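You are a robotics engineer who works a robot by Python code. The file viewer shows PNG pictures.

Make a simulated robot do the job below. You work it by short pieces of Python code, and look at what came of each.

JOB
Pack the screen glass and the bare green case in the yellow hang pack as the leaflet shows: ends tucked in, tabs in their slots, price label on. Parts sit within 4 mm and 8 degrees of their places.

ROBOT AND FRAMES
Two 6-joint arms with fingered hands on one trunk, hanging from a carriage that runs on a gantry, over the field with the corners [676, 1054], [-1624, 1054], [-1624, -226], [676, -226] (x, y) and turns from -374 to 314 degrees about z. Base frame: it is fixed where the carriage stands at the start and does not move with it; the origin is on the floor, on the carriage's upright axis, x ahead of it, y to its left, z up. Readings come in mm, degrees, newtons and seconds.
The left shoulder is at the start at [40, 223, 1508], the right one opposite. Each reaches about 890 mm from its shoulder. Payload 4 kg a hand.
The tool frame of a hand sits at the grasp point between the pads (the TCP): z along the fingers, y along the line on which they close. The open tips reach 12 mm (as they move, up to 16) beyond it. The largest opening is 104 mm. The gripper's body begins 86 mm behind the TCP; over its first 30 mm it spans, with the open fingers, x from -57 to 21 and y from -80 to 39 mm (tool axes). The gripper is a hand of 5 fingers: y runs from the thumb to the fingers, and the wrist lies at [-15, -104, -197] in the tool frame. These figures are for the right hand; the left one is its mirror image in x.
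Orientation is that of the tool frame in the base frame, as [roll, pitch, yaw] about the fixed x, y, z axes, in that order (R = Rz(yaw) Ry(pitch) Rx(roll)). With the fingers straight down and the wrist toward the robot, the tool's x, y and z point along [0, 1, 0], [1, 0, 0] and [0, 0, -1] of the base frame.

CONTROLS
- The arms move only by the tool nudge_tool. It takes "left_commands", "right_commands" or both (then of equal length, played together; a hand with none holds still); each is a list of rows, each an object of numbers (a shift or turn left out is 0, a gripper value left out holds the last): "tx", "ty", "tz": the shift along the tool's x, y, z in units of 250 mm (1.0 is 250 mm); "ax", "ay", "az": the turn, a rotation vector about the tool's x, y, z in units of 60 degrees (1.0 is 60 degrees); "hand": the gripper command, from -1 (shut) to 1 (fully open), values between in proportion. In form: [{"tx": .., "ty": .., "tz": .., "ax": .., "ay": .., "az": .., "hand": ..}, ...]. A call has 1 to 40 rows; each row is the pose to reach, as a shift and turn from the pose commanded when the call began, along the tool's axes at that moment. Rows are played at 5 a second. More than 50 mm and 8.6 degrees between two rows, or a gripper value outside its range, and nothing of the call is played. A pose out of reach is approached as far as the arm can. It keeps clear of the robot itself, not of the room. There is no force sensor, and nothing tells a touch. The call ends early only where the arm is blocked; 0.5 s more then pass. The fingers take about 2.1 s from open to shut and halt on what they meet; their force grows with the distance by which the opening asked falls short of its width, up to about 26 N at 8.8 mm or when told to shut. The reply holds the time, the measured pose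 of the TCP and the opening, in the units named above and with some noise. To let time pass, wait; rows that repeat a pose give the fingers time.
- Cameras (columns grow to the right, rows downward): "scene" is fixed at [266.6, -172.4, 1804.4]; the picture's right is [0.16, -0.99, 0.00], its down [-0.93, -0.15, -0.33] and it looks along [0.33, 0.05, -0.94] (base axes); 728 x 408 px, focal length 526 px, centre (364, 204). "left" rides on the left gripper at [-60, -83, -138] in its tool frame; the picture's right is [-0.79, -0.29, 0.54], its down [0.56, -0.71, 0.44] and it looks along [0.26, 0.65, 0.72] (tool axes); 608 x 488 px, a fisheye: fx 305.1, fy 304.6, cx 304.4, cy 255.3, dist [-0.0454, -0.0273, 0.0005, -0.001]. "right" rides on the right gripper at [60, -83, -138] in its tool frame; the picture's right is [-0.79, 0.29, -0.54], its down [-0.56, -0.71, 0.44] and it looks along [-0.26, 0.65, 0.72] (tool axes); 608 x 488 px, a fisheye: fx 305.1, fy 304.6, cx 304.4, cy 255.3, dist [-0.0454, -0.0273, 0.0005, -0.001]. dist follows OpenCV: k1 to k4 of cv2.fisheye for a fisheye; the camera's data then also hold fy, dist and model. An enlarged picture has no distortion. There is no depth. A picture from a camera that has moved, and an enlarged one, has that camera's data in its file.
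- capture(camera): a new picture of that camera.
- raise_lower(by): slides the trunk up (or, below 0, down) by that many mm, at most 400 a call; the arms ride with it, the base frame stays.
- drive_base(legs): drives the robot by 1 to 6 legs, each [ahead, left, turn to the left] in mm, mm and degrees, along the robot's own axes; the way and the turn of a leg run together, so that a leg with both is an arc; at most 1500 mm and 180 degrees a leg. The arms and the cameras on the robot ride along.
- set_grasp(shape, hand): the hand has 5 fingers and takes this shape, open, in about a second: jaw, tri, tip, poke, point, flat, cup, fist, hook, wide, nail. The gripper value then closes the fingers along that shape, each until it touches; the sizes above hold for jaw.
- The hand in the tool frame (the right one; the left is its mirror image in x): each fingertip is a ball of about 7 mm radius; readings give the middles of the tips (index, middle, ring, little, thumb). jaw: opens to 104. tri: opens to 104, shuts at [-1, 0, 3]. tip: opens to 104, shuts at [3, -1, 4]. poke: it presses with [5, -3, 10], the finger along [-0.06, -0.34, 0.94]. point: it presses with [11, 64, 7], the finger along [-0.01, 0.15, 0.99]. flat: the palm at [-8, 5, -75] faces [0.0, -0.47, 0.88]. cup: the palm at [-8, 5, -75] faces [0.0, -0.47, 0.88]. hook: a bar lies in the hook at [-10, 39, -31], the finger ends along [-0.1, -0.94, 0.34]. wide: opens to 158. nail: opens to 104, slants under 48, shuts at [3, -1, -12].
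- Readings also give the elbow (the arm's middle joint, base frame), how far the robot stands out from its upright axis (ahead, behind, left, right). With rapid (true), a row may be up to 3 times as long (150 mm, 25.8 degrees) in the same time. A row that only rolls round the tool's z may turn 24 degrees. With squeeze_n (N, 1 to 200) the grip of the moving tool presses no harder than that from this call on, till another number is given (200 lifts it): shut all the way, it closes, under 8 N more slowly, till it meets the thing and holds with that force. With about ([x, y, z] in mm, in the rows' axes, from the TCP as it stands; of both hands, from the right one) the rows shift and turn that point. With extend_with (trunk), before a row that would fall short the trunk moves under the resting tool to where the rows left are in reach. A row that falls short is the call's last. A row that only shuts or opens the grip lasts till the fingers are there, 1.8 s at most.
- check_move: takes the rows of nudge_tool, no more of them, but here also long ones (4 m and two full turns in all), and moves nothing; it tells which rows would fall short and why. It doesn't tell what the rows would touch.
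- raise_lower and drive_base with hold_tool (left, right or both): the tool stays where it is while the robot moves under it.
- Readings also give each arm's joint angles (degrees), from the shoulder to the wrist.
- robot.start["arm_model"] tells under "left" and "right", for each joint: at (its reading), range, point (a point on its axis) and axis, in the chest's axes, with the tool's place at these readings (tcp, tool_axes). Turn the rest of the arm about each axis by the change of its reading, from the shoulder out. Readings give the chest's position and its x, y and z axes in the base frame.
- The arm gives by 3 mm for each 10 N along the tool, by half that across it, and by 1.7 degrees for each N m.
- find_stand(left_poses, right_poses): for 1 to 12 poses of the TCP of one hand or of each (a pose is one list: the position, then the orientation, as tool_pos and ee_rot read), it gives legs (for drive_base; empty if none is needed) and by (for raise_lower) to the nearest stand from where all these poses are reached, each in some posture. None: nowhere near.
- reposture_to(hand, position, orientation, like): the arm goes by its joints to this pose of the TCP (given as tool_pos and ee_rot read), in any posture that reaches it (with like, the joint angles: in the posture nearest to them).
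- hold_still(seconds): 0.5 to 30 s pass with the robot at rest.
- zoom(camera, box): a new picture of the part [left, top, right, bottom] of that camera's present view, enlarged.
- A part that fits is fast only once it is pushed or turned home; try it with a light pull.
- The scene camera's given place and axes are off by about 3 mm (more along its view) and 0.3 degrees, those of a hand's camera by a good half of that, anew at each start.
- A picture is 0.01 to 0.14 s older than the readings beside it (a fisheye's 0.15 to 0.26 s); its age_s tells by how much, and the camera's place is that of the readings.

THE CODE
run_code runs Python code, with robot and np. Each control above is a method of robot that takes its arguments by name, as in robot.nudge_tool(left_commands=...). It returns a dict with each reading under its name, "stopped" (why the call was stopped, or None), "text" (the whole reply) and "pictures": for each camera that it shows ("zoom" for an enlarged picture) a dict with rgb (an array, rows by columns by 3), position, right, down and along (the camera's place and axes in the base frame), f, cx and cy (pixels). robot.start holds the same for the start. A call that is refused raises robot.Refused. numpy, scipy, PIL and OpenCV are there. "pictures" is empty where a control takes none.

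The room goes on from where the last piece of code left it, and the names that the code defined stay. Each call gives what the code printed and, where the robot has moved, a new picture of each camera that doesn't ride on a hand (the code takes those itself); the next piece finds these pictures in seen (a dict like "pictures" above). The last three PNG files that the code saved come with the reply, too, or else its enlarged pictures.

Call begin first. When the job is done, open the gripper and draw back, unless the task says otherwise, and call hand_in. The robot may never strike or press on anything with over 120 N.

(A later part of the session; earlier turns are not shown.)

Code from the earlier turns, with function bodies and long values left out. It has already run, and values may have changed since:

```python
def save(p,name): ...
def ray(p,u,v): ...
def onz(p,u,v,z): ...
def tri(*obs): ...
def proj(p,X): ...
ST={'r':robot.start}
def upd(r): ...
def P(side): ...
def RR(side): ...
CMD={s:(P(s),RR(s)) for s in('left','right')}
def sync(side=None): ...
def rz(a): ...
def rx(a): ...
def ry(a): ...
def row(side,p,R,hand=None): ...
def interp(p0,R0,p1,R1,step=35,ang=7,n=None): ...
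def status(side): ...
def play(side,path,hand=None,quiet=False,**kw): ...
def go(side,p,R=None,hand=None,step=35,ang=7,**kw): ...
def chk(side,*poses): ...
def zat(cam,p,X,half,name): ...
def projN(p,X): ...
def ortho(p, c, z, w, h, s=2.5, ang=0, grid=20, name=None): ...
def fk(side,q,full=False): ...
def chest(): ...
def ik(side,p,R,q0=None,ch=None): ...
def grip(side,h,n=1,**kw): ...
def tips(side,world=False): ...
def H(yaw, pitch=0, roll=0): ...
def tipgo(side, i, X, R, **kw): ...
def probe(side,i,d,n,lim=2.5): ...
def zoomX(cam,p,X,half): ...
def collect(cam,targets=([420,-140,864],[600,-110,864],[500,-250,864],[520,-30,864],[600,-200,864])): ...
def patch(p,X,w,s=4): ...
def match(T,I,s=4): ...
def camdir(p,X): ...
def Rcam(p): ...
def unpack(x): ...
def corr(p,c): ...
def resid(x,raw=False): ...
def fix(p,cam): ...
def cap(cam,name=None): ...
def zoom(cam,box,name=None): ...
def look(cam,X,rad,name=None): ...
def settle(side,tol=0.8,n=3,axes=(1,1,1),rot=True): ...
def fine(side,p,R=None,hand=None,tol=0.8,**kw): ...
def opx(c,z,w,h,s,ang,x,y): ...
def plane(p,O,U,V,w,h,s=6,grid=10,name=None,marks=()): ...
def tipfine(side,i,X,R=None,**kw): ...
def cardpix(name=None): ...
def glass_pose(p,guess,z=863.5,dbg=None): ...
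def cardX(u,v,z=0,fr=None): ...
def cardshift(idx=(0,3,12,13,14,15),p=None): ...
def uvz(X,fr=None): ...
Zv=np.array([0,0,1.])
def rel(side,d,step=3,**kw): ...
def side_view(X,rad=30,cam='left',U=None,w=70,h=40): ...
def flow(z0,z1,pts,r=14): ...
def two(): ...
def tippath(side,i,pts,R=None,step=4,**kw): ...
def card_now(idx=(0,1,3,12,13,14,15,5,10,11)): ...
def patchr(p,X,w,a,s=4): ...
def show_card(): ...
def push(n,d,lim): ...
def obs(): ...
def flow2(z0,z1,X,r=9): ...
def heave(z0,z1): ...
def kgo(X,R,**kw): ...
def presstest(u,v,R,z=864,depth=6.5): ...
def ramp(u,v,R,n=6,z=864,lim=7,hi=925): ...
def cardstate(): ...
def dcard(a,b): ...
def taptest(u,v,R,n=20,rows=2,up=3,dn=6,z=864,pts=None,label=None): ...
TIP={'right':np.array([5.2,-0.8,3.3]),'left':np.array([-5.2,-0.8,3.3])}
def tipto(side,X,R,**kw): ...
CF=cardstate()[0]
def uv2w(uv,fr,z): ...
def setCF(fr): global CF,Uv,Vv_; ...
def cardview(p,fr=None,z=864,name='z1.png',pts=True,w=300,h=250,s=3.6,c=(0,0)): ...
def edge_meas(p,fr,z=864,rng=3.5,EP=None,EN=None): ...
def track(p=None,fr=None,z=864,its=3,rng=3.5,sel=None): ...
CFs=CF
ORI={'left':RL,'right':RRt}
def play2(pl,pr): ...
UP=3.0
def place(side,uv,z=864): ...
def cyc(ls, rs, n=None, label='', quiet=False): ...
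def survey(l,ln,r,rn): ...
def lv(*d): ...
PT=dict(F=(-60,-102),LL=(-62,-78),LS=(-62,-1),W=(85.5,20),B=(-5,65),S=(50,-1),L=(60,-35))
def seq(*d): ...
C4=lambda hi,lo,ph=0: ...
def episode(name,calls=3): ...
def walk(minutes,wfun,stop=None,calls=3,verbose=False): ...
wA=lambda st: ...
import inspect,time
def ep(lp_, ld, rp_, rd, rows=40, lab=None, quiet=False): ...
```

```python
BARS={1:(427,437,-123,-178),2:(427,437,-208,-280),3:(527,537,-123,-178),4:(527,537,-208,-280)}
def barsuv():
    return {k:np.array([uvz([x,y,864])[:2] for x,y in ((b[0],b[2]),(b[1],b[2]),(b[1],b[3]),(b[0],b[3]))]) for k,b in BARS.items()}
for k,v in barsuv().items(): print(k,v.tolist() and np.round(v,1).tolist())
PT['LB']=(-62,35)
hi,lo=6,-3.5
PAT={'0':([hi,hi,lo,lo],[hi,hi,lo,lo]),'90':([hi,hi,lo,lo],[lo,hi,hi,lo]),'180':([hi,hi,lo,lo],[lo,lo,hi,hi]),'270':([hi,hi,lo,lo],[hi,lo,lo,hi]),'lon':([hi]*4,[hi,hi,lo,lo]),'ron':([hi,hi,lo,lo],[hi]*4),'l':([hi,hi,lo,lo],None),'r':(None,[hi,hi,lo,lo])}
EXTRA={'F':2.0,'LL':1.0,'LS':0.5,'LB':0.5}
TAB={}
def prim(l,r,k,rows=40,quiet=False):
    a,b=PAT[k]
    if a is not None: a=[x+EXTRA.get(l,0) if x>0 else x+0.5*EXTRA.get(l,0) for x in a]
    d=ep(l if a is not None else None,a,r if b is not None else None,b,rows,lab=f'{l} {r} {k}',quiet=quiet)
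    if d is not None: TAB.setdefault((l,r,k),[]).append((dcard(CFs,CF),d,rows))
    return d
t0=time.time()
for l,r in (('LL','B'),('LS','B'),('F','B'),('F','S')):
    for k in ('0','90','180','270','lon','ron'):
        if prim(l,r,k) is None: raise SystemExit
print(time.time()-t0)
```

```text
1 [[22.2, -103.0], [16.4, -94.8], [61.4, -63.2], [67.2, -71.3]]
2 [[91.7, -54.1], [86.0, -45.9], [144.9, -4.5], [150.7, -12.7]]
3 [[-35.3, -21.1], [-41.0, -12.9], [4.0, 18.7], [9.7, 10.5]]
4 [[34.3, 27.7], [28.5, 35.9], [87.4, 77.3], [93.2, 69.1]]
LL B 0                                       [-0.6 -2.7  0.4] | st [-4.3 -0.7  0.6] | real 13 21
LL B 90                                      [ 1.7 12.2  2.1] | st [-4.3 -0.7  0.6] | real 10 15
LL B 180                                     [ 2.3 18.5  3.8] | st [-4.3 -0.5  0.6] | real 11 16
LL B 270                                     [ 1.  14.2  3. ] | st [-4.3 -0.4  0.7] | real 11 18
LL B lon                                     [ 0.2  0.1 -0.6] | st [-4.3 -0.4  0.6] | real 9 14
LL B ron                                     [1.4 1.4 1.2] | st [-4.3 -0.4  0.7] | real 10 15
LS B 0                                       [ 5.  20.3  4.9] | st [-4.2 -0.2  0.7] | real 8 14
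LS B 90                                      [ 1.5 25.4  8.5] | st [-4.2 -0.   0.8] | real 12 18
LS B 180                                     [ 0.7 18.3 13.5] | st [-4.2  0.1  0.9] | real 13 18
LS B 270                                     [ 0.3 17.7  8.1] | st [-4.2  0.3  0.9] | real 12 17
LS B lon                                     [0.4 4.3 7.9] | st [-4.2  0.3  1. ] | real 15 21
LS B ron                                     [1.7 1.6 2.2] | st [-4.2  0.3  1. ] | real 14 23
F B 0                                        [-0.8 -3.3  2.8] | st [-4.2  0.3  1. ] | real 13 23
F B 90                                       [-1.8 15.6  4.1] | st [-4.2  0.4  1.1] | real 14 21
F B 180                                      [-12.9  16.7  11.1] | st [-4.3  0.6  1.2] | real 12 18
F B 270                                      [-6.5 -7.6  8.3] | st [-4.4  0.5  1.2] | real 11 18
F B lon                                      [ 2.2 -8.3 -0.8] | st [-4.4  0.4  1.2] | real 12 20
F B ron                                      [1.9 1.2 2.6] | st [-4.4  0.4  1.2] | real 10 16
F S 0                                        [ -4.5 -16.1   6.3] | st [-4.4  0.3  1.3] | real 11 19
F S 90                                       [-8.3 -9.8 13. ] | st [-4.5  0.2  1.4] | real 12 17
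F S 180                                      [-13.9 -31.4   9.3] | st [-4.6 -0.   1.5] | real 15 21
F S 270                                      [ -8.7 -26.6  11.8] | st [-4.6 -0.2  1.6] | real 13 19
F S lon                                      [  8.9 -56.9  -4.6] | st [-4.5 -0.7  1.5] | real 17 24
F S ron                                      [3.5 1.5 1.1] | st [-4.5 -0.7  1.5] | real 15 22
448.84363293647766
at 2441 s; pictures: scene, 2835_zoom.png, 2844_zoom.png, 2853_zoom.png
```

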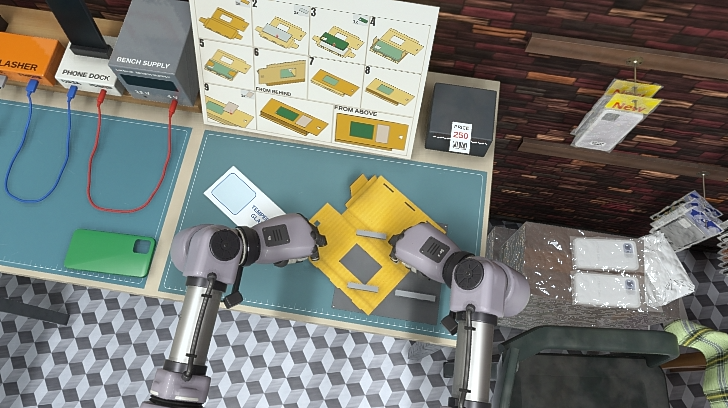

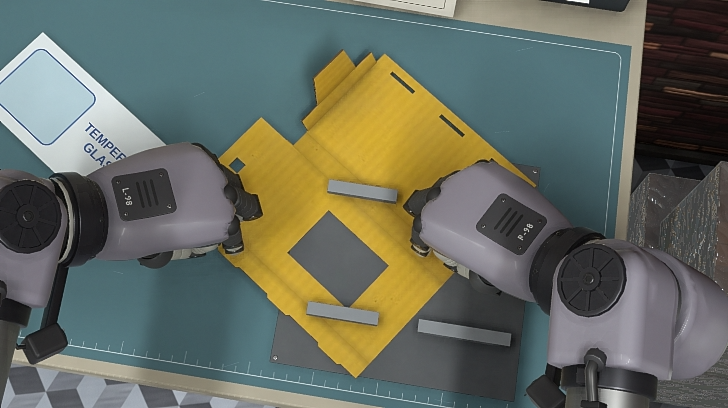

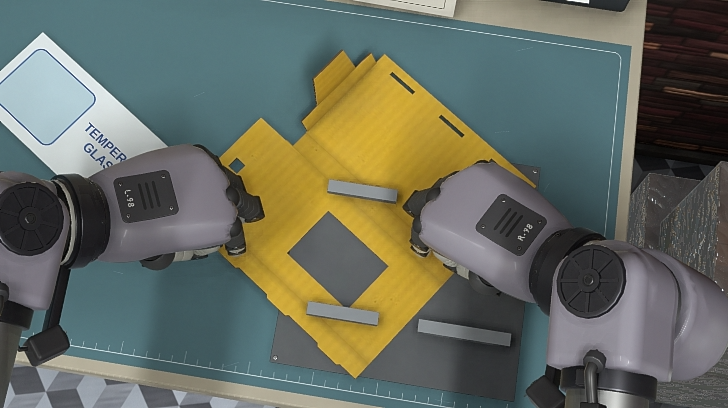

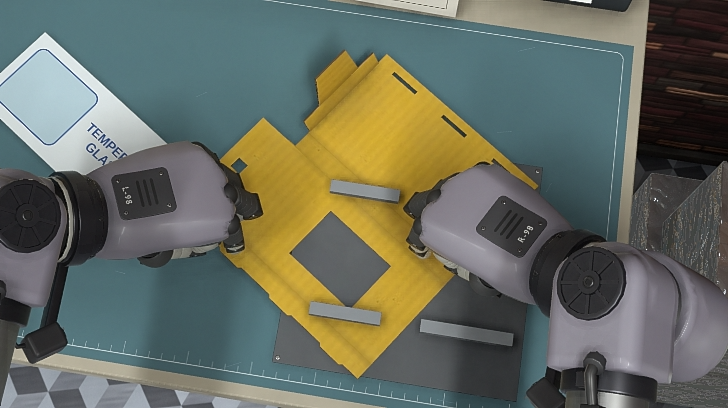

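```python
PT['W']=(85.0,18)
t0=time.time()
for l,r in (('F','L'),('F','W'),('LL','W'),('LS','W'),('LB','W')):
    for k in ('0','90','180','270','lon','ron'):
        if prim(l,r,k) is None: raise SystemExit
print(time.time()-t0)
```

```text
F L 0                                        [-2.9 -5.8  2.8] | st [-4.5 -0.7  1.6] | real 16 25
F L 90                                       [ -6.  -27.7   3.7] | st [-4.6 -1.   1.6] | real 13 17
F L 180                                      [-17.4 -33.5  13.2] | st [-4.7 -1.2  1.7] | real 12 17
F L 270                                      [-6.2 -9.7  5.5] | st [-4.8 -1.3  1.7] | real 11 18
F L lon                                      [  6.1 -16.   -3.4] | st [-4.7 -1.4  1.7] | real 9 15
F L ron                                      [-0.1 -3.3  0.2] | st [-4.7 -1.5  1.7] | real 9 13
F W 0                                        [ -4.2 -18.1   4.9] | st [-4.7 -1.6  1.8] | real 7 12
F W 90                                       [-7.7 -4.5  3.6] | st [-4.8 -1.6  1.8] | real 7 13
F W 180                                      [-26.  -62.8  16.8] | st [-5.  -2.1  1.9] | real 10 15
F W 270                                      [-13.2 -32.4   7.2] | st [-5.1 -2.4  2. ] | real 7 12
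F W lon                                      [ 28.5 -19.1 -17.1] | st [-4.8 -2.6  1.8] | real 8 12
F W ron                                      [-1.3 -1.1 -0. ] | st [-4.9 -2.6  1.8] | real 10 15
LL W 0                                       [-0.3 -7.  -1.7] | st [-4.9 -2.6  1.8] | real 8 14
LL W 90                                      [ -3.5 -15.4  -4.4] | st [-4.9 -2.7  1.8] | real 9 14
LL W 180                                     [ -5.5 -22.1  -5.6] | st [-4.9 -2.9  1.7] | real 9 15
LL W 270                                     [ -1.7 -15.3  -2.9] | st [-4.9 -3.   1.7] | real 10 16
LL W lon                                     [-0.2 -2.4 -0.1] | st [-4.9 -3.1  1.7] | real 10 17
LL W ron                                     [ 0.4  2.4 -0.5] | st [-4.9 -3.   1.7] | real 11 18
LS W 0                                       [ 0.8 -7.2  1.6] | st [-4.9 -3.1  1.7] | real 11 18
LS W 90                                      [-2.9 -5.9  6. ] | st [-4.9 -3.2  1.8] | real 9 16
LS W 180                                     [-3.5 -7.6  9.2] | st [-5.  -3.2  1.9] | real 13 19
LS W 270                                     [-0.1 10.9  8.2] | st [-5.  -3.1  1.9] | real 9 15
LS W lon                                     [ 1.3 -0.1  3.2] | st [-5.  -3.1  1.9] | real 16 24
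LS W ron                                     [ 0.2  3.4 -0.4] | st [-5.  -3.1  1.9] | real 9 15
t: 2709.2
left_tool_pos: [590.3, -128.6, 877.6]
left_ee_rot: [162.3, 0.0, 12.4]
left_grip_width: 0.1
left_shape: poke
left_fingertips: [[-5.2, -0.9, 3.0], [9.8, -4.0, -47.1], [26.5, -6.5, -54.6], [42.1, -8.7, -62.0], [-5.7, -3.1, -40.9]]
left_joint angles: [46.1, -7.9, 0.0, 22.6, 54.4, -62.0, -96.9]
left_elbow: [309.7, 35.7, 1219.9]
left hand out of reach, approached as far as the arm can: row 1 (row 1: the arm is stretched; short by 9.0 mm and 0.0 degrees)
right_tool_pos: [494.2, -243.9, 872.2]
right_ee_rot: [161.9, -0.2, 151.8]
right_grip_width: 0.0
right_shape: poke
right_fingertips: [[4.7, -1.1, 2.9], [-10.1, -4.0, -47.2], [-26.0, -7.7, -54.8], [-42.6, -8.8, -61.8], [6.1, -3.2, -41.9]]
right_joint angles: [8.0, -0.9, 0.0, 82.9, 50.6, -67.9, -71.9]
right_elbow: [122.6, -355.5, 1101.7]
left joints allow a turn about the tool's z of: [0.0, -30.0]
right joints allow a turn about the tool's z of: [40.0, -110.0]
trunk travel left (down, up): [-610.0, 190.0]
robot x, y, heading: [2.6, -139.7, -0.2]
stands out: [646.0, 94.0, 286.0, 312.0]
chest position: [4.6, -137.6, 1438.1]
chest axes: [[1.0, -0.001, 0.0], [0.001, 1.0, 0.0], [0.0, 0.0, 1.0]]
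stopped
Traceback (most recent call last):
  File "code105", line 5, in <module>
    if prim(l,r,k) is None: raise SystemExit
                            ^^^^^^^^^^^^^^^^
SystemExit
at 2709 s; pictures: scene, 3037_zoom.png, 3045_zoom.png, 3054_zoom.png
```

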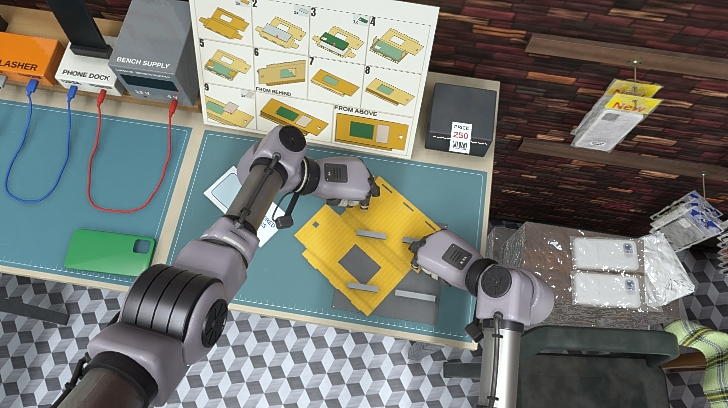

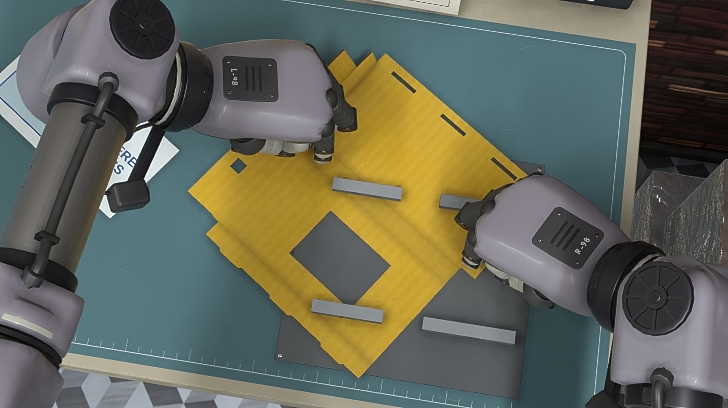

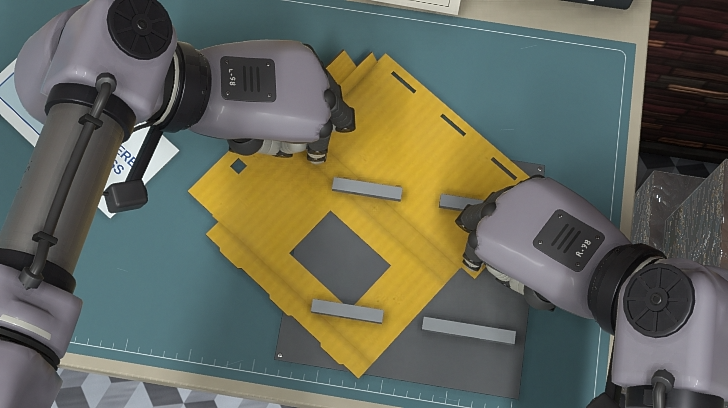

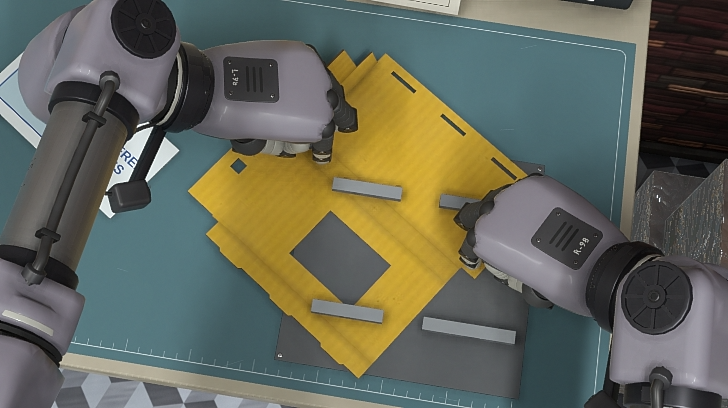

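```python
sync()
ORI['left']=H(-65,18); place('left',PT['F']); place('right',(-5,35))
upd(robot.hold_still(seconds=0.5)); setCF(track()); print(dcard(CFs,CF))
for k,v in barsuv().items(): print(k,np.round(v,1).tolist())
z=look('scene',cardX(95,60,864),45,'z0.png')
z=look('right',cardX(95,60,864),45,'z1.png')
p=cap('right','z2.png')
```

```text
[-5.  -3.1  1.9]
1 [[20.5, -101.1], [14.9, -92.8], [60.7, -62.3], [66.2, -70.6]]
2 [[91.2, -53.9], [85.6, -45.6], [145.5, -5.6], [151.1, -14.0]]
3 [[-35.0, -18.0], [-40.6, -9.7], [5.1, 20.9], [10.7, 12.6]]
4 [[35.6, 29.2], [30.1, 37.5], [90.0, 77.5], [95.5, 69.2]]
at 2719 s; pictures: scene, z0.png, z1.png, z2.png
```

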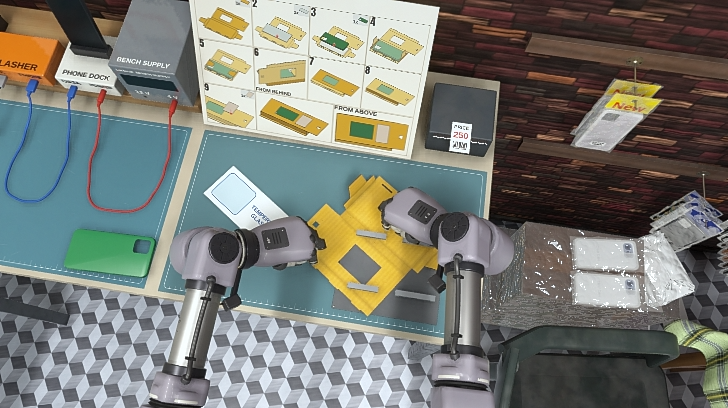

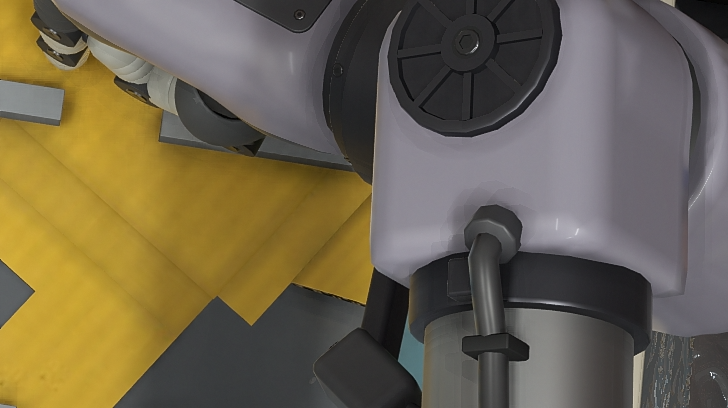

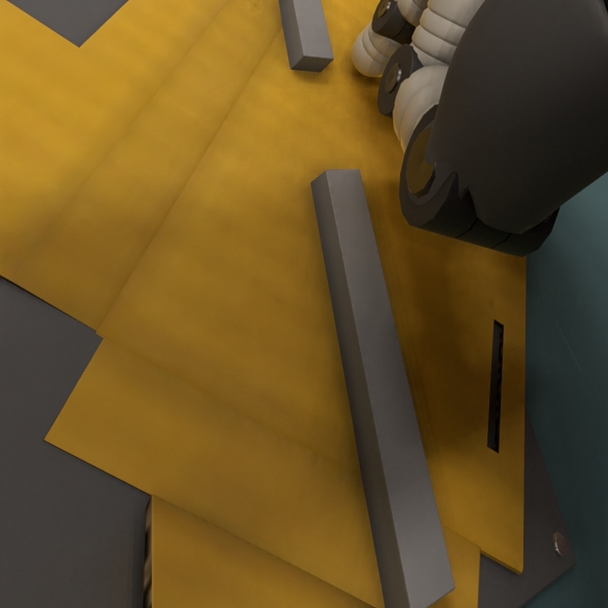

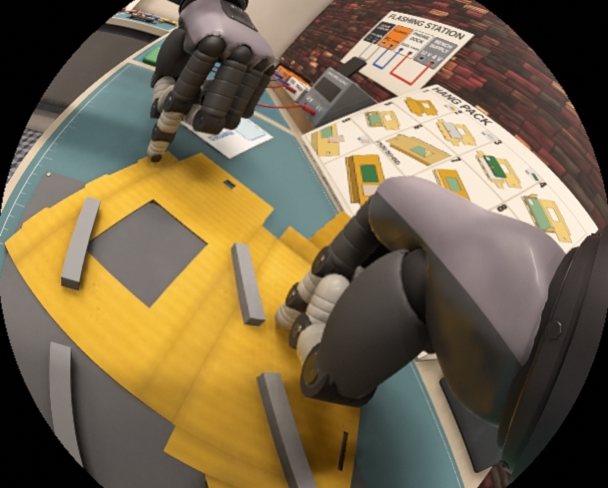

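```python
p,R=CMD['right']; go('right',p+np.array([0,0,40]),R,quiet=True); go('right',p+np.array([-20,-130,60]),R,quiet=True)
upd(robot.hold_still(seconds=0.5))
z=look('right',cardX(95,60,868),40,'z1.png')
z=look('left',cardX(95,60,868),45,'z0.png')
p=cap('right','z2.png')
```

```text
at 2722 s; pictures: scene, z1.png, z0.png, z2.png
```

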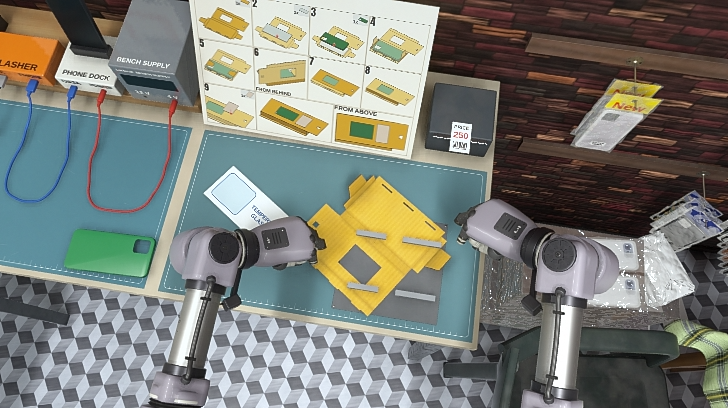

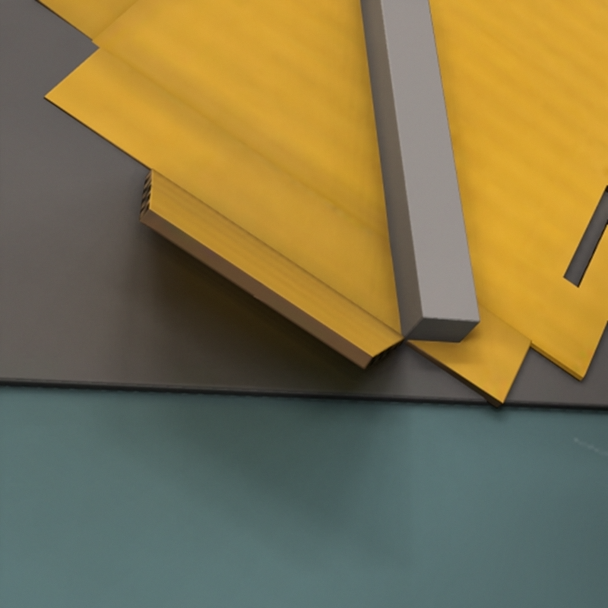

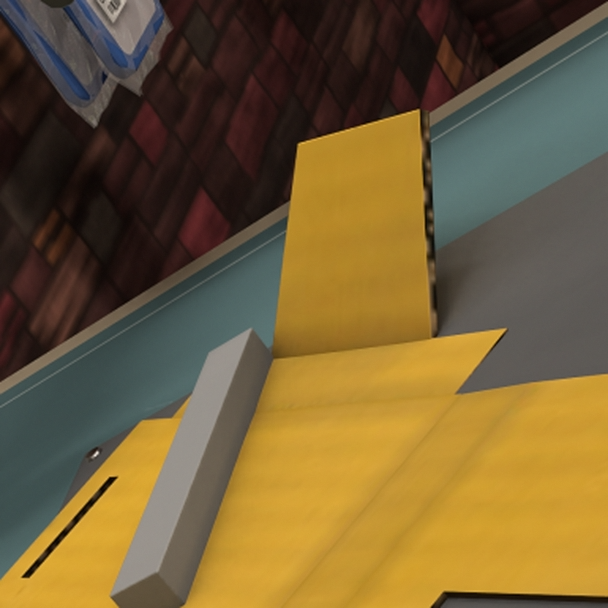

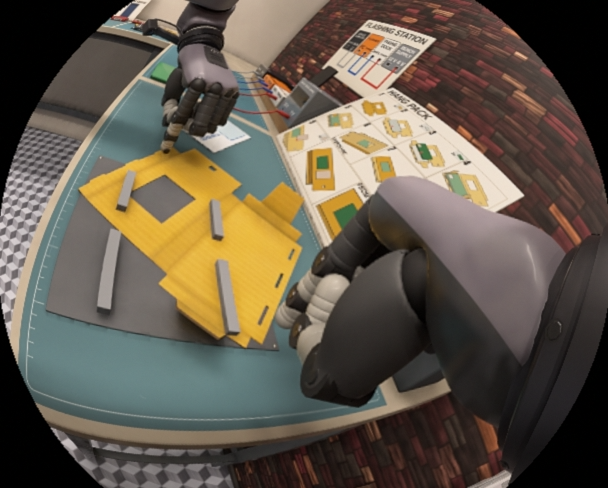

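```python
PT['B']=(35,78)
F_=[8,8,-2.5,-2.5]
PR2={'FW':('F',F_,'W',[-3.5,-3.5,6,6]),'FB':('F',F_,'B',[-3.5,-3.5,6,6]),
 'FBg':('F',[7,7,-4,-4],'B',[-5,-5,5,5]),'FBo':('F',[9.5,9.5,-2,-2],'B',[-2.5,-2.5,8,8]),
 'FWg':('F',[7,7,-4,-4],'W',[-5,-5,5,5]),'FWo':('F',[9.5,9.5,-2,-2],'W',[-2.5,-2.5,8,8]),
 'B3':(None,None,'B',[5,5,-5]),'F3':('F',[8,8,-5],None,None),'FL':('F',F_,'L',[-3.5,-3.5,6,6])}
EST2={'FW':np.array([-26,-63,16.8]),'FB':np.array([-13,17,11.]),'B3':np.array([3,27,3.]),'F3':np.array([-15,-25,11.]),'FL':np.array([-17,-34,13.])}
for k in ('FBg','FBo'): EST2[k]=EST2['FB']*0.95
for k in ('FWg','FWo'): EST2[k]=EST2['FW']*0.95
LAST2={k:0 for k in PR2}; N2=[0]; LOG2=[]
def Jv(q): # velocity (um/s) of a fixed world point in card coords, per primitive (tu,tv,mdeg)
    c=np.pi/180
    return np.array([[-1,0,c*q[1]],[0,-1,-c*q[0]]])
def wR():
    b=barsuv(); q4=b[4][1]; q1=b[1][0]; q2=b[2][1]
    w=Jv(q4)[0]+np.clip(0.35*(-102.5-q1[1]),-1.5,1.5)*Jv(q1)[1]
    if q2[0]<84: w=w+0.3*(84-q2[0])*Jv(q2)[0]
    return w
def walk2(minutes,wfun,stop=None,rows=120,keys=None,verbose=False,c=0.1):
    t0=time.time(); used={}; s0=dcard(CFs,CF); T0=ST['r']['t']
    while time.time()-t0<minutes*60:
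        if stop is not None and stop(): print('goal reached'); break
        w=wfun(); N2[0]+=1; ks=keys or list(PR2)
        sc={k:EST2[k]@w+c*np.linalg.norm(w)*min(N2[0]-LAST2[k],150) for k in ks}
        k=max(sc,key=sc.get); fresh=N2[0]-LAST2[k]>25
        d=ep(*PR2[k],rows=40 if fresh else rows,quiet=True)
        if d is None: break
        al=0.7 if fresh else 0.55
        EST2[k]=(1-al)*EST2[k]+al*d; LAST2[k]=N2[0]; LOG2.append((k,dcard(CFs,CF),d)); used.setdefault(k,[]).append(d)
        if verbose: print(k.ljust(5),d,dcard(CFs,CF))
    for k,v in used.items(): print(k.ljust(7),len(v),'mean',np.mean(v,0),'last',v[-1])
    b=barsuv(); print('state',dcard(CFs,CF),'gain',dcard(CFs,CF)-s0,'sim',round(ST['r']['t']-T0),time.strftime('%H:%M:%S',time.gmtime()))
    print('bar1',b[1][0],b[1][2],'bar2',b[2][1],'bar3',b[3][1],b[3][3],'bar4',b[4][1],b[4][3])
walk2(8,wR,rows=80,verbose=True)
```

```text
FB    [-14.7   1.4  14.6] [-5.2 -3.   2.2]
FB    [-11.9  -6.9  11. ] [-5.4 -3.2  2.3]
FBg   [-6.3 -0.2  5.8] [-5.5 -3.2  2.4]
FBo   [-10.4   8.6  16.3] [-5.7 -3.   2.7]
FBo   [-12.   10.4  17.7] [-5.9 -2.9  3. ]
FBo   [-19.6 -15.3  20.3] [-6.2 -3.1  3.3]
FBo   [-15.7   9.3  22.1] [-6.4 -3.   3.7]
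FBo   [-16.8  -4.6  19. ] [-6.7 -3.1  4. ]
FBo   [-19.7 -11.5  19.7] [-7.  -3.3  4.3]
FBo   [-7.8 15.3 16.6] [-7.1 -3.1  4.5]
FW    [-23.2 -50.9  15.5] [-7.5 -3.9  4.8]
FBo   [-16.5   8.   19.4] [-7.7 -3.8  5.1]
FBo   [-16.7   4.8  19.8] [-8.  -3.8  5.4]
FBo   [-21.7 -11.4  20.3] [-8.3 -4.   5.7]
FBo   [-9.1 16.2 19. ] [-8.5 -3.7  6. ]
FWg   [-14.6 -22.3   9.7] [-8.7 -4.1  6.2]
FBo   [-9.   9.3 18.2] [-8.9 -4.   6.5]
FWo   [-24.2 -21.3  16.6] [-9.2 -4.4  6.8]
FBo   [-9.5  8.2 24.1] [-9.4 -4.2  7.1]
FWo   [-28.4 -38.8  18.1] [-9.7 -4.9  7.4]
FBo   [-34.2 -43.5  39. ] [-10.2  -5.7   8.1]
FB      2 mean [-13.3  -2.8  12.8] last [-11.9  -6.9  11. ]
FBg     1 mean [-6.3 -0.2  5.8] last [-6.3 -0.2  5.8]
FBo     14 mean [-15.6   0.3  20.8] last [-34.2 -43.5  39. ]
FW      1 mean [-23.2 -50.9  15.5] last [-23.2 -50.9  15.5]
FWg     1 mean [-14.6 -22.3   9.7] last [-14.6 -22.3   9.7]
FWo     2 mean [-26.3 -30.   17.3] last [-28.4 -38.8  18.1]
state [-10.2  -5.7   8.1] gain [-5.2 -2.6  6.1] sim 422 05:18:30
bar1 [  15.1 -100.9] [ 59.2 -66.5] bar2 [ 85.8 -52.6] bar3 [-35.9  -3.4] [17.5 13.2] bar4 [39.5 36. ] [107.9  60.5]
at 3144 s; pictures: scene, 3264_zoom.png, 3274_zoom.png, 3285_zoom.png
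```

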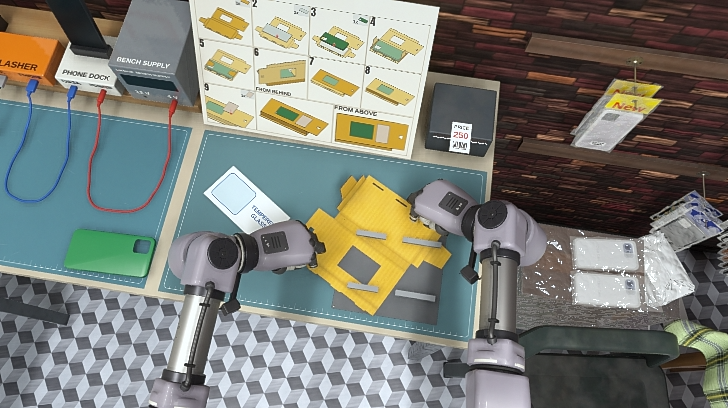

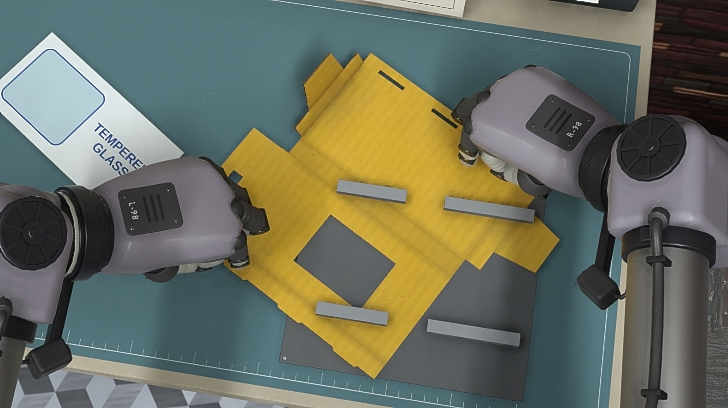

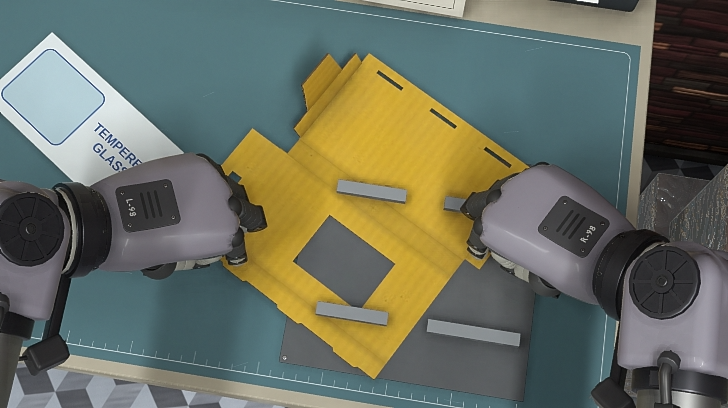

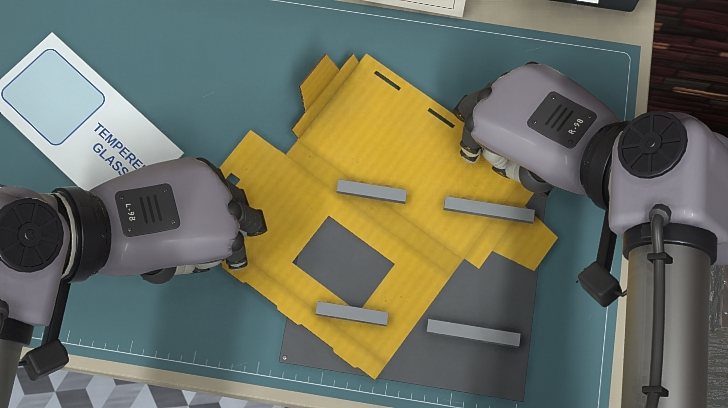

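```python
R=H(-65,18); p,_=CMD['left']; go('left',p+np.array([0,0,30]),R,quiet=True)
upd(robot.hold_still(seconds=0.5))
gc=np.array([554.5,92.3]); a=np.array([np.cos(np.radians(56.7)),np.sin(np.radians(56.7))]); b=np.array([a[1],-a[0]])
q0=gc-64*a+(38.8+12)*b; print(q0, cardX(-122,-9.5))
piv=gc+35*a
pts=[piv+rz(-t).apply([*(gc-64*a+(38.8+5)*b-piv),0])[:2] for t in np.linspace(0,50,26)]
for q in (q0,pts[10],pts[-1]): print(q,ik('left',np.array([*q,868.3])-R.apply(TIP['left']),R))
pp=look('scene',[*gc,862],130,'z0.png')
```

```text
[561.8  10.9] [571.5 -43.9   0. ]
[561.8  10.9] (array([ 24.8,   4.7,   0. ,  59.4,  58.7, -68.2, -81.4]), 3.8692500732195963e-13)
[520.5  27.3] (array([ 16. ,   7.1,   0. ,  72.1,  60.1, -70.4, -77.9]), 3.5128785944343176e-13)
[480.5  66.5] (array([  8.9,  13.1,   0. ,  80.1,  65.9, -71. , -77. ]), 2.2254529688706588e-12)
at 3147 s; pictures: scene, z0.png
```

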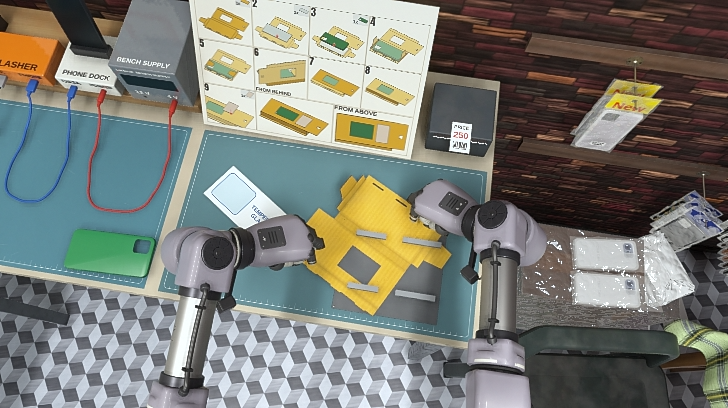

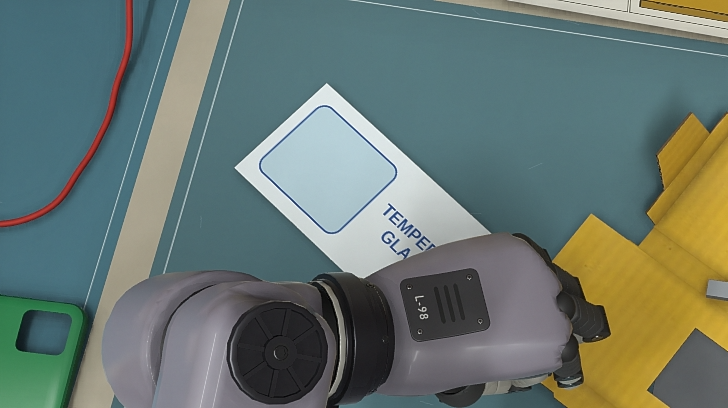

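```python
R=H(-65,18)
tipto('left',[*q0,895],R,quiet=True); tipto('left',[*q0,872],R,quiet=True,step=8); settle('left'); 
tipto('left',[*q0,868.6],R,quiet=True); settle('left',0.6); print(tips('left',True)[0])
play('left',[(np.array([*q,868.6])-R.apply(TIP['left']),R) for q in pts],quiet=True); print(tips('left',True)[0])
X=tips('left',True)[0]; tipto('left',[X[0],X[1]-5,900],R,quiet=True); tipto('left',[420,-20,905],R,quiet=True)
upd(robot.hold_still(seconds=0.5))
pp=look('scene',[540,120,862],140,'z0.png'); print(glass_pose(pp,[540,120],863))
```

```text
[562.1   9.6 868.2]
[480.8  64.4 869.9]
(array([529.6, 137.2, 863. ]), np.float64(-61.97549358893775), [77.7, 134.7])
at 3162 s; pictures: scene, z0.png
```

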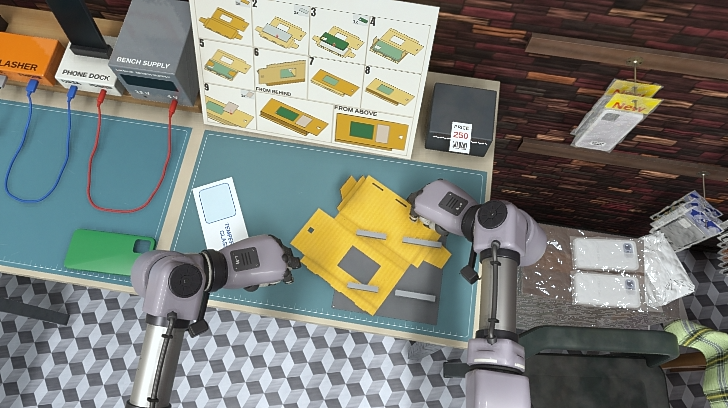

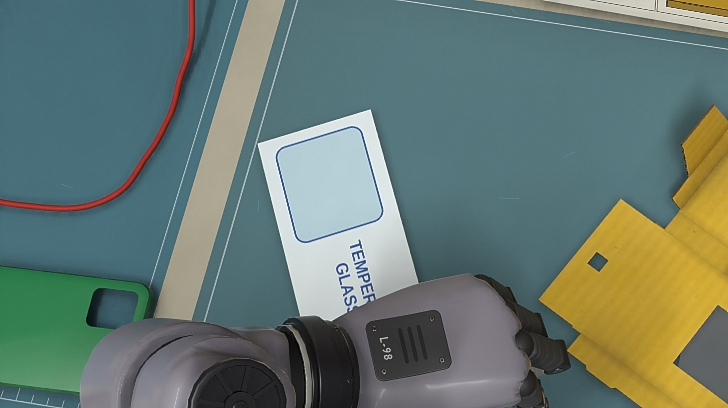

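```python
PR2['FBoo']=('F',[11,11,-1.5,-1.5],'B',[-2,-2,10,10]); EST2['FBoo']=EST2['FBo']*0.8; LAST2['FBoo']=-30
PR2['FBm']=('F',[8,8,-2.5,-2.5],'B',[-2.5,-2.5,8,8]); EST2['FBm']=np.array([-10,15,18.]); LAST2['FBm']=-30
walk2(10,wR,rows=120,verbose=True,keys=['FBo','FBoo','FBm','FWo','FW','B3','F3'])
```

```text
FBm   [-26.1 -13.9  46.1] [-10.4  -5.8   8.4]
FBm   [-3.4 31.8 21. ] [-10.6  -5.1   8.9]
FBo   [-23.6  -3.3  31. ] [-11.1  -5.2   9.7]
FBo   [-22.7   3.   31.7] [-11.7  -5.3  10.4]
FBo   [-23.6   0.2  32.1] [-12.2  -5.4  11.2]
FBo   [-27.9 -10.2  33. ] [-12.8  -5.7  12. ]
FBo   [-33.5 -20.2  35.3] [-13.5  -6.4  12.8]
FBo   [-31.4 -28.5  32. ] [-14.1  -7.2  13.6]
FBo   [-35.5 -16.2  40.3] [-14.8  -7.8  14.6]
FBo   [-28.5  -2.1  29. ] [-15.5  -8.   15.3]
FBo   [-20.5  11.9  24.3] [-16.   -7.9  15.9]
FBo   [-2.7 42.6 13.3] [-16.4  -6.9  16.2]
FBoo  [-36.6 -20.5  32.5] [-16.6  -7.1  16.4]
FBoo  [-21.    7.6  29.7] [-17.2  -7.1  17.1]
FWo   [-28.7 -36.3  31. ] [-17.6  -8.1  17.9]
FBoo  [-26.2 -14.8  31.2] [-18.   -8.7  18.6]
FBoo  [-34.6 -16.3  37.4] [-18.7  -9.3  19.5]
FBm     2 mean [-14.7   8.9  33.5] last [-3.4 31.8 21. ]
FBo     10 mean [-25.   -2.3  30.2] last [-2.7 42.6 13.3]
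FBoo    4 mean [-29.6 -11.   32.7] last [-34.6 -16.3  37.4]
FWo     1 mean [-28.7 -36.3  31. ] last [-28.7 -36.3  31. ]
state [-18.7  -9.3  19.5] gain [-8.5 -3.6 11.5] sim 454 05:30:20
bar1 [   3.9 -101.3] [ 54.  -76.4] bar2 [ 82.8 -68.1] bar3 [-26.6   4.4] [29. 10.] bar4 [55.1 28. ] [127.   38.3]
at 3615 s; pictures: scene, 3463_zoom.png, 3474_zoom.png, 3484_zoom.png
```

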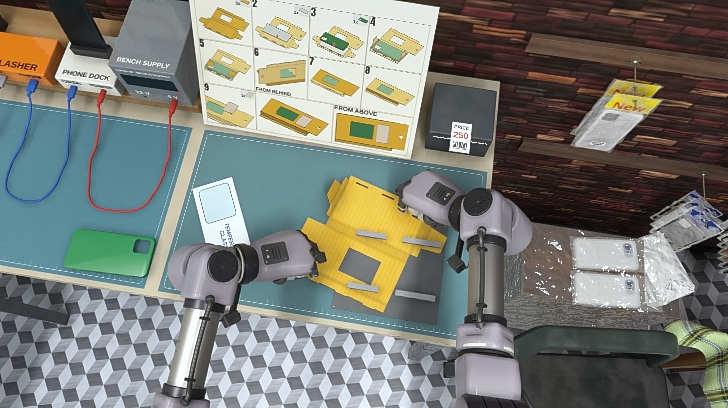

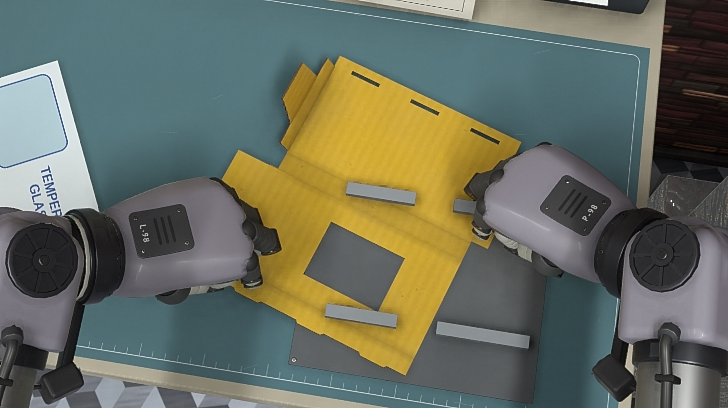

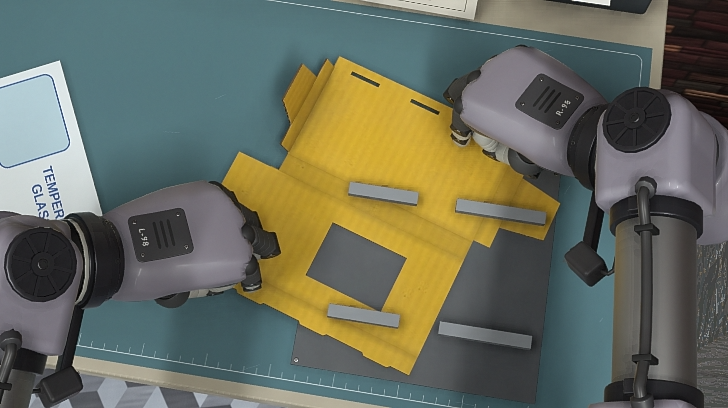

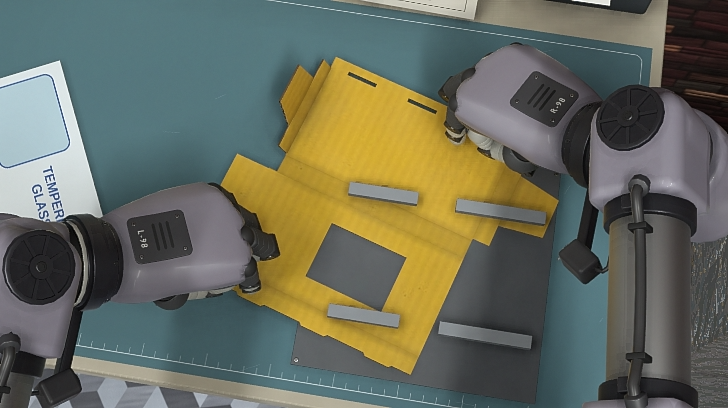

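```python
PT['W']=(85.5,66); PT['T']=(112,58)
hi,lo=8,-2.5
PAT={'0':([hi,hi,lo,lo],[hi,hi,lo,lo]),'90':([hi,hi,lo,lo],[lo,hi,hi,lo]),'180':([hi,hi,lo,lo],[lo,lo,hi,hi]),'270':([hi,hi,lo,lo],[hi,lo,lo,hi]),'lon':([6]*4,[hi,hi,lo-1,lo-1]),'ron':([hi,hi,lo-1,lo-1],[6]*4),'l':([hi,hi,lo-1,lo-1],None),'r':(None,[hi,hi,lo-1,lo-1])}
EXTRA={'F':1.5,'LL':1.0,'LS':0.5,'LB':0.5}
for l,r,ks in (('F','W',('l','r','180','ron','lon')),('LL','W',('l','180','ron')),('LL','T',('r','180','ron')),('F','T',('180','ron','lon'))):
    for k in ks:
        if prim(l,r,k) is None: raise SystemExit
b=barsuv(); print(b[1][0],b[2][1],b[4][1])
```

```text
F W l                                        [-38.1 -53.4  36. ] | st [-18.8  -9.8  19.8] | real 14 25
F W r                                        [13.2  0.8  7.8] | st [-18.8  -9.8  19.9] | real 15 27
F W 180                                      [-34.1 -42.8  31.7] | st [-18.9 -10.2  20.1] | real 15 26
F W ron                                      [ 2.2 -1.6  3.7] | st [-18.9 -10.2  20.2] | real 15 24
F W lon                                      [-17.9 -58.4  18.7] | st [-18.8 -10.7  20.3] | real 13 22
LL W l                                       [-12.  -88.   11.8] | st [-18.7 -11.4  20.4] | real 14 23
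LL W 180                                     [ -6.8 -89.5  14. ] | st [-18.5 -12.1  20.5] | real 19 28
LL W ron                                     [-0.3  3.4 -0.2] | st [-18.5 -12.   20.5] | real 15 20
LL T r                                       [1.5 4.9 3.6] | st [-18.5 -12.   20.6] | real 9 14
LL T 180                                     [-21.1 -90.7   8.2] | st [-18.4 -12.7  20.6] | real 13 21
LL T ron                                     [-5.7 -9.4  2.3] | st [-18.4 -12.8  20.6] | real 11 17
F T 180                                      [-1.9  3.5 11. ] | st [-18.4 -12.8  20.7] | real 14 24
F T ron                                      [ 1.8 -3.3  4.2] | st [-18.4 -12.8  20.8] | real 11 19
F T lon                                      [0.1 1.5 7.2] | st [-18.4 -12.8  20.8] | real 9 14
[  2.7 -98. ] [ 82.3 -66.6] [56.7 30.1]
at 3774 s; pictures: scene, 3576_zoom.png, 3584_zoom.png, 3592_zoom.png
```

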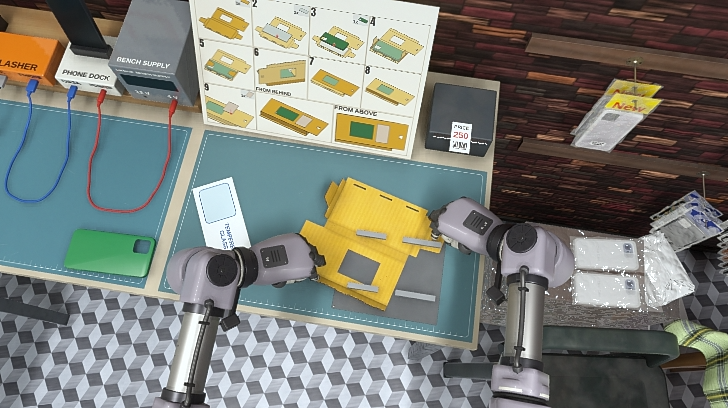

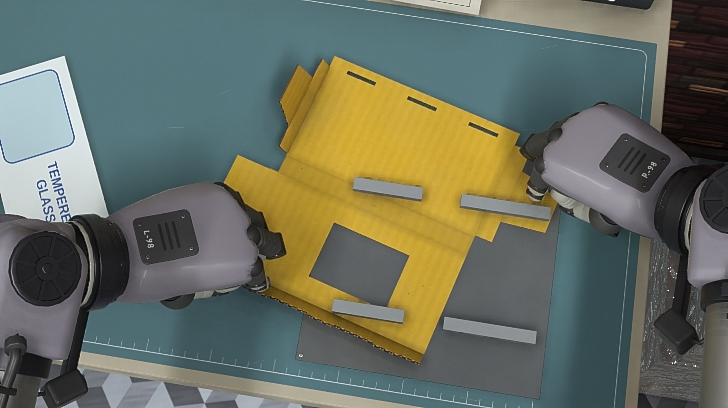

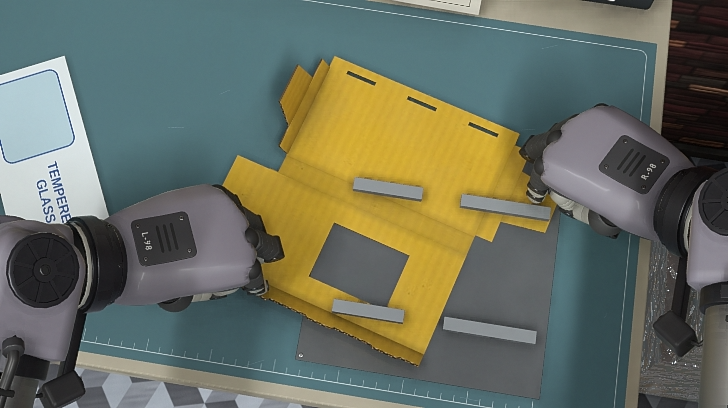

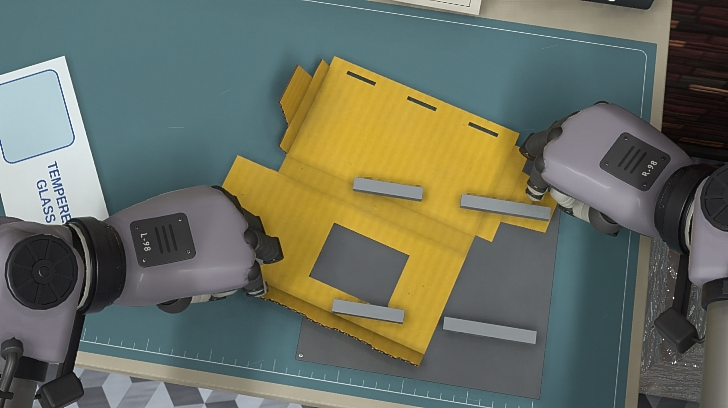

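```python
PT['LL']=(-62,-70); PT['B']=(35,70)
ORI['left']=H(-65,18); place('left',PT['LL'])
def bshow():
    b=barsuv(); print('bar1',b[1][0],b[1][2],'bar2',b[2][1],'bar3',b[3][0],b[3][2],'bar4',b[4][1],b[4][3])
for l,r,ks in (('LL','B',('r','r','180','r','90','270','r')),):
    for k in ks:
        if prim(l,r,k) is None: raise SystemExit
bshow()
```

```text
LL B r                                       [-8.1 23.6  4.7] | st [-18.6 -12.6  20.9] | real 12 19
LL B r                                       [-0.6 21.4  3.4] | st [-18.6 -12.5  20.9] | real 15 21
LL B 180                                     [ -7.4 -54.3   8.5] | st [-18.5 -12.9  21. ] | real 12 21
LL B r                                       [-0.8 24.1 -0.2] | st [-18.6 -12.7  21. ] | real 14 19
LL B 90                                      [-11.1 -47.3   2.9] | st [-18.5 -13.1  21. ] | real 14 19
LL B 270                                     [-11.8 -59.4   6. ] | st [-18.5 -13.6  21. ] | real 11 17
LL B r                                       [-3.1 24.7  3.6] | st [-18.6 -13.4  21.1] | real 13 19
bar1 [  2.6 -97.5] [ 53.3 -73.9] bar2 [ 82.3 -66.4] bar3 [-22.6  -0.7] [28.1 22.8] bar4 [57.1 30.4] [129.3  38.9]
at 3852 s; pictures: scene, 3631_zoom.png, 3641_zoom.png, 3648_zoom.png
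```

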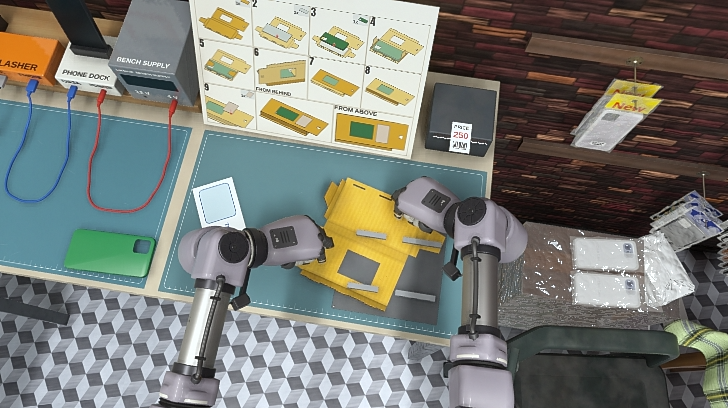

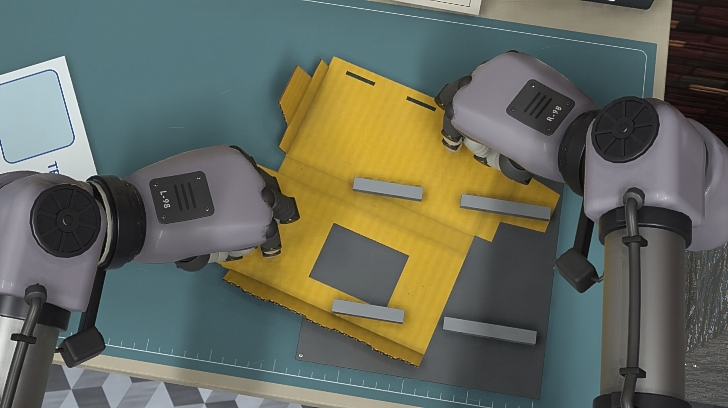

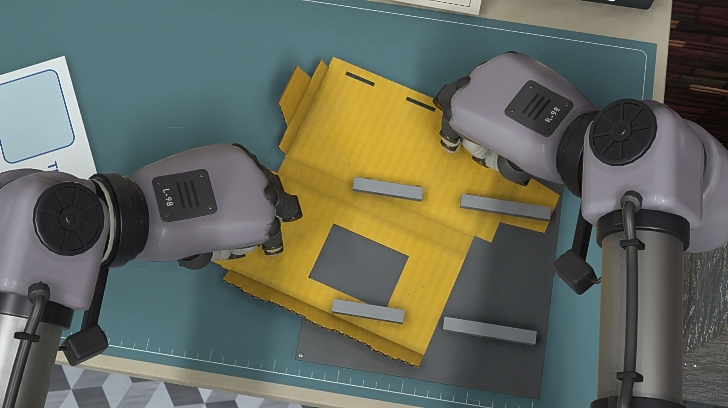

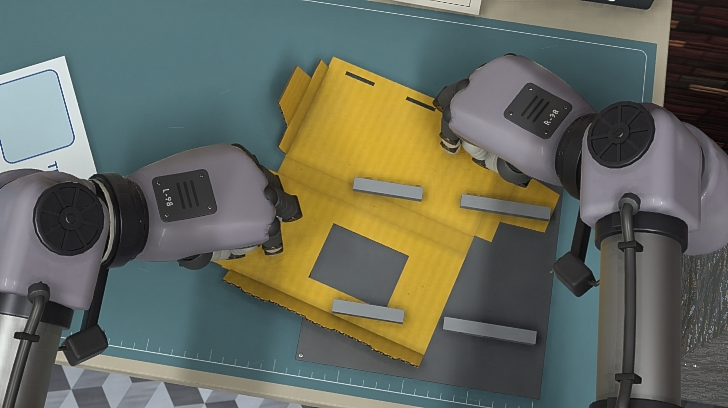

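```python
for i in range(6):
    if ep(None,None,'B',[6,6,-4.5] if i%2 else [8,8,-3.5,-3.5],rows=120) is None: break
bshow()
pl,Rl=CMD['left']; pr,Rr=CMD['right']
go('left',pl+np.array([-40,90,40]),Rl,quiet=True); go('right',pr+np.array([0,-120,50]),Rr,quiet=True); upd(robot.hold_still(seconds=0.5))
setCF(track()); cardview(track.p,pts=False,z=870.7,name='z0.png'); cardview(track.p,pts=False,z=864,name='z1.png'); bshow()
```

```text
NoneNone B[8, 8, -3.5, -3.5]                 [-0.7 28.4  1.2] | st [-18.8 -12.8  21.1] | real 36 42
NoneNone B[6, 6, -4.5]                       [-0.4 29.5  3.9] | st [-19.1 -12.1  21.2] | real 31 38
NoneNone B[8, 8, -3.5, -3.5]                 [-1.5  9.3  6.8] | st [-19.2 -11.9  21.3] | real 33 39
NoneNone B[6, 6, -4.5]                       [-2.6 14.   7. ] | st [-19.4 -11.6  21.5] | real 38 45
NoneNone B[8, 8, -3.5, -3.5]                 [-4.1  5.4  8. ] | st [-19.5 -11.6  21.7] | real 27 34
NoneNone B[6, 6, -4.5]                       [-5.3  6.4  8.7] | st [-19.7 -11.5  21.9] | real 28 34
bar1 [  1.5 -99.7] [ 52.5 -76.9] bar2 [ 81.7 -69.8] bar3 [-22.3  -2.6] [28.8 20.2] bar4 [57.9 27.3] [130.2  34.7]
bar1 [  1.5 -99.6] [ 52.5 -76.8] bar2 [ 81.7 -69.7] bar3 [-22.3  -2.5] [28.7 20.3] bar4 [57.9 27.4] [130.2  34.8]
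at 4019 s; pictures: scene, z0.png, z1.png
```

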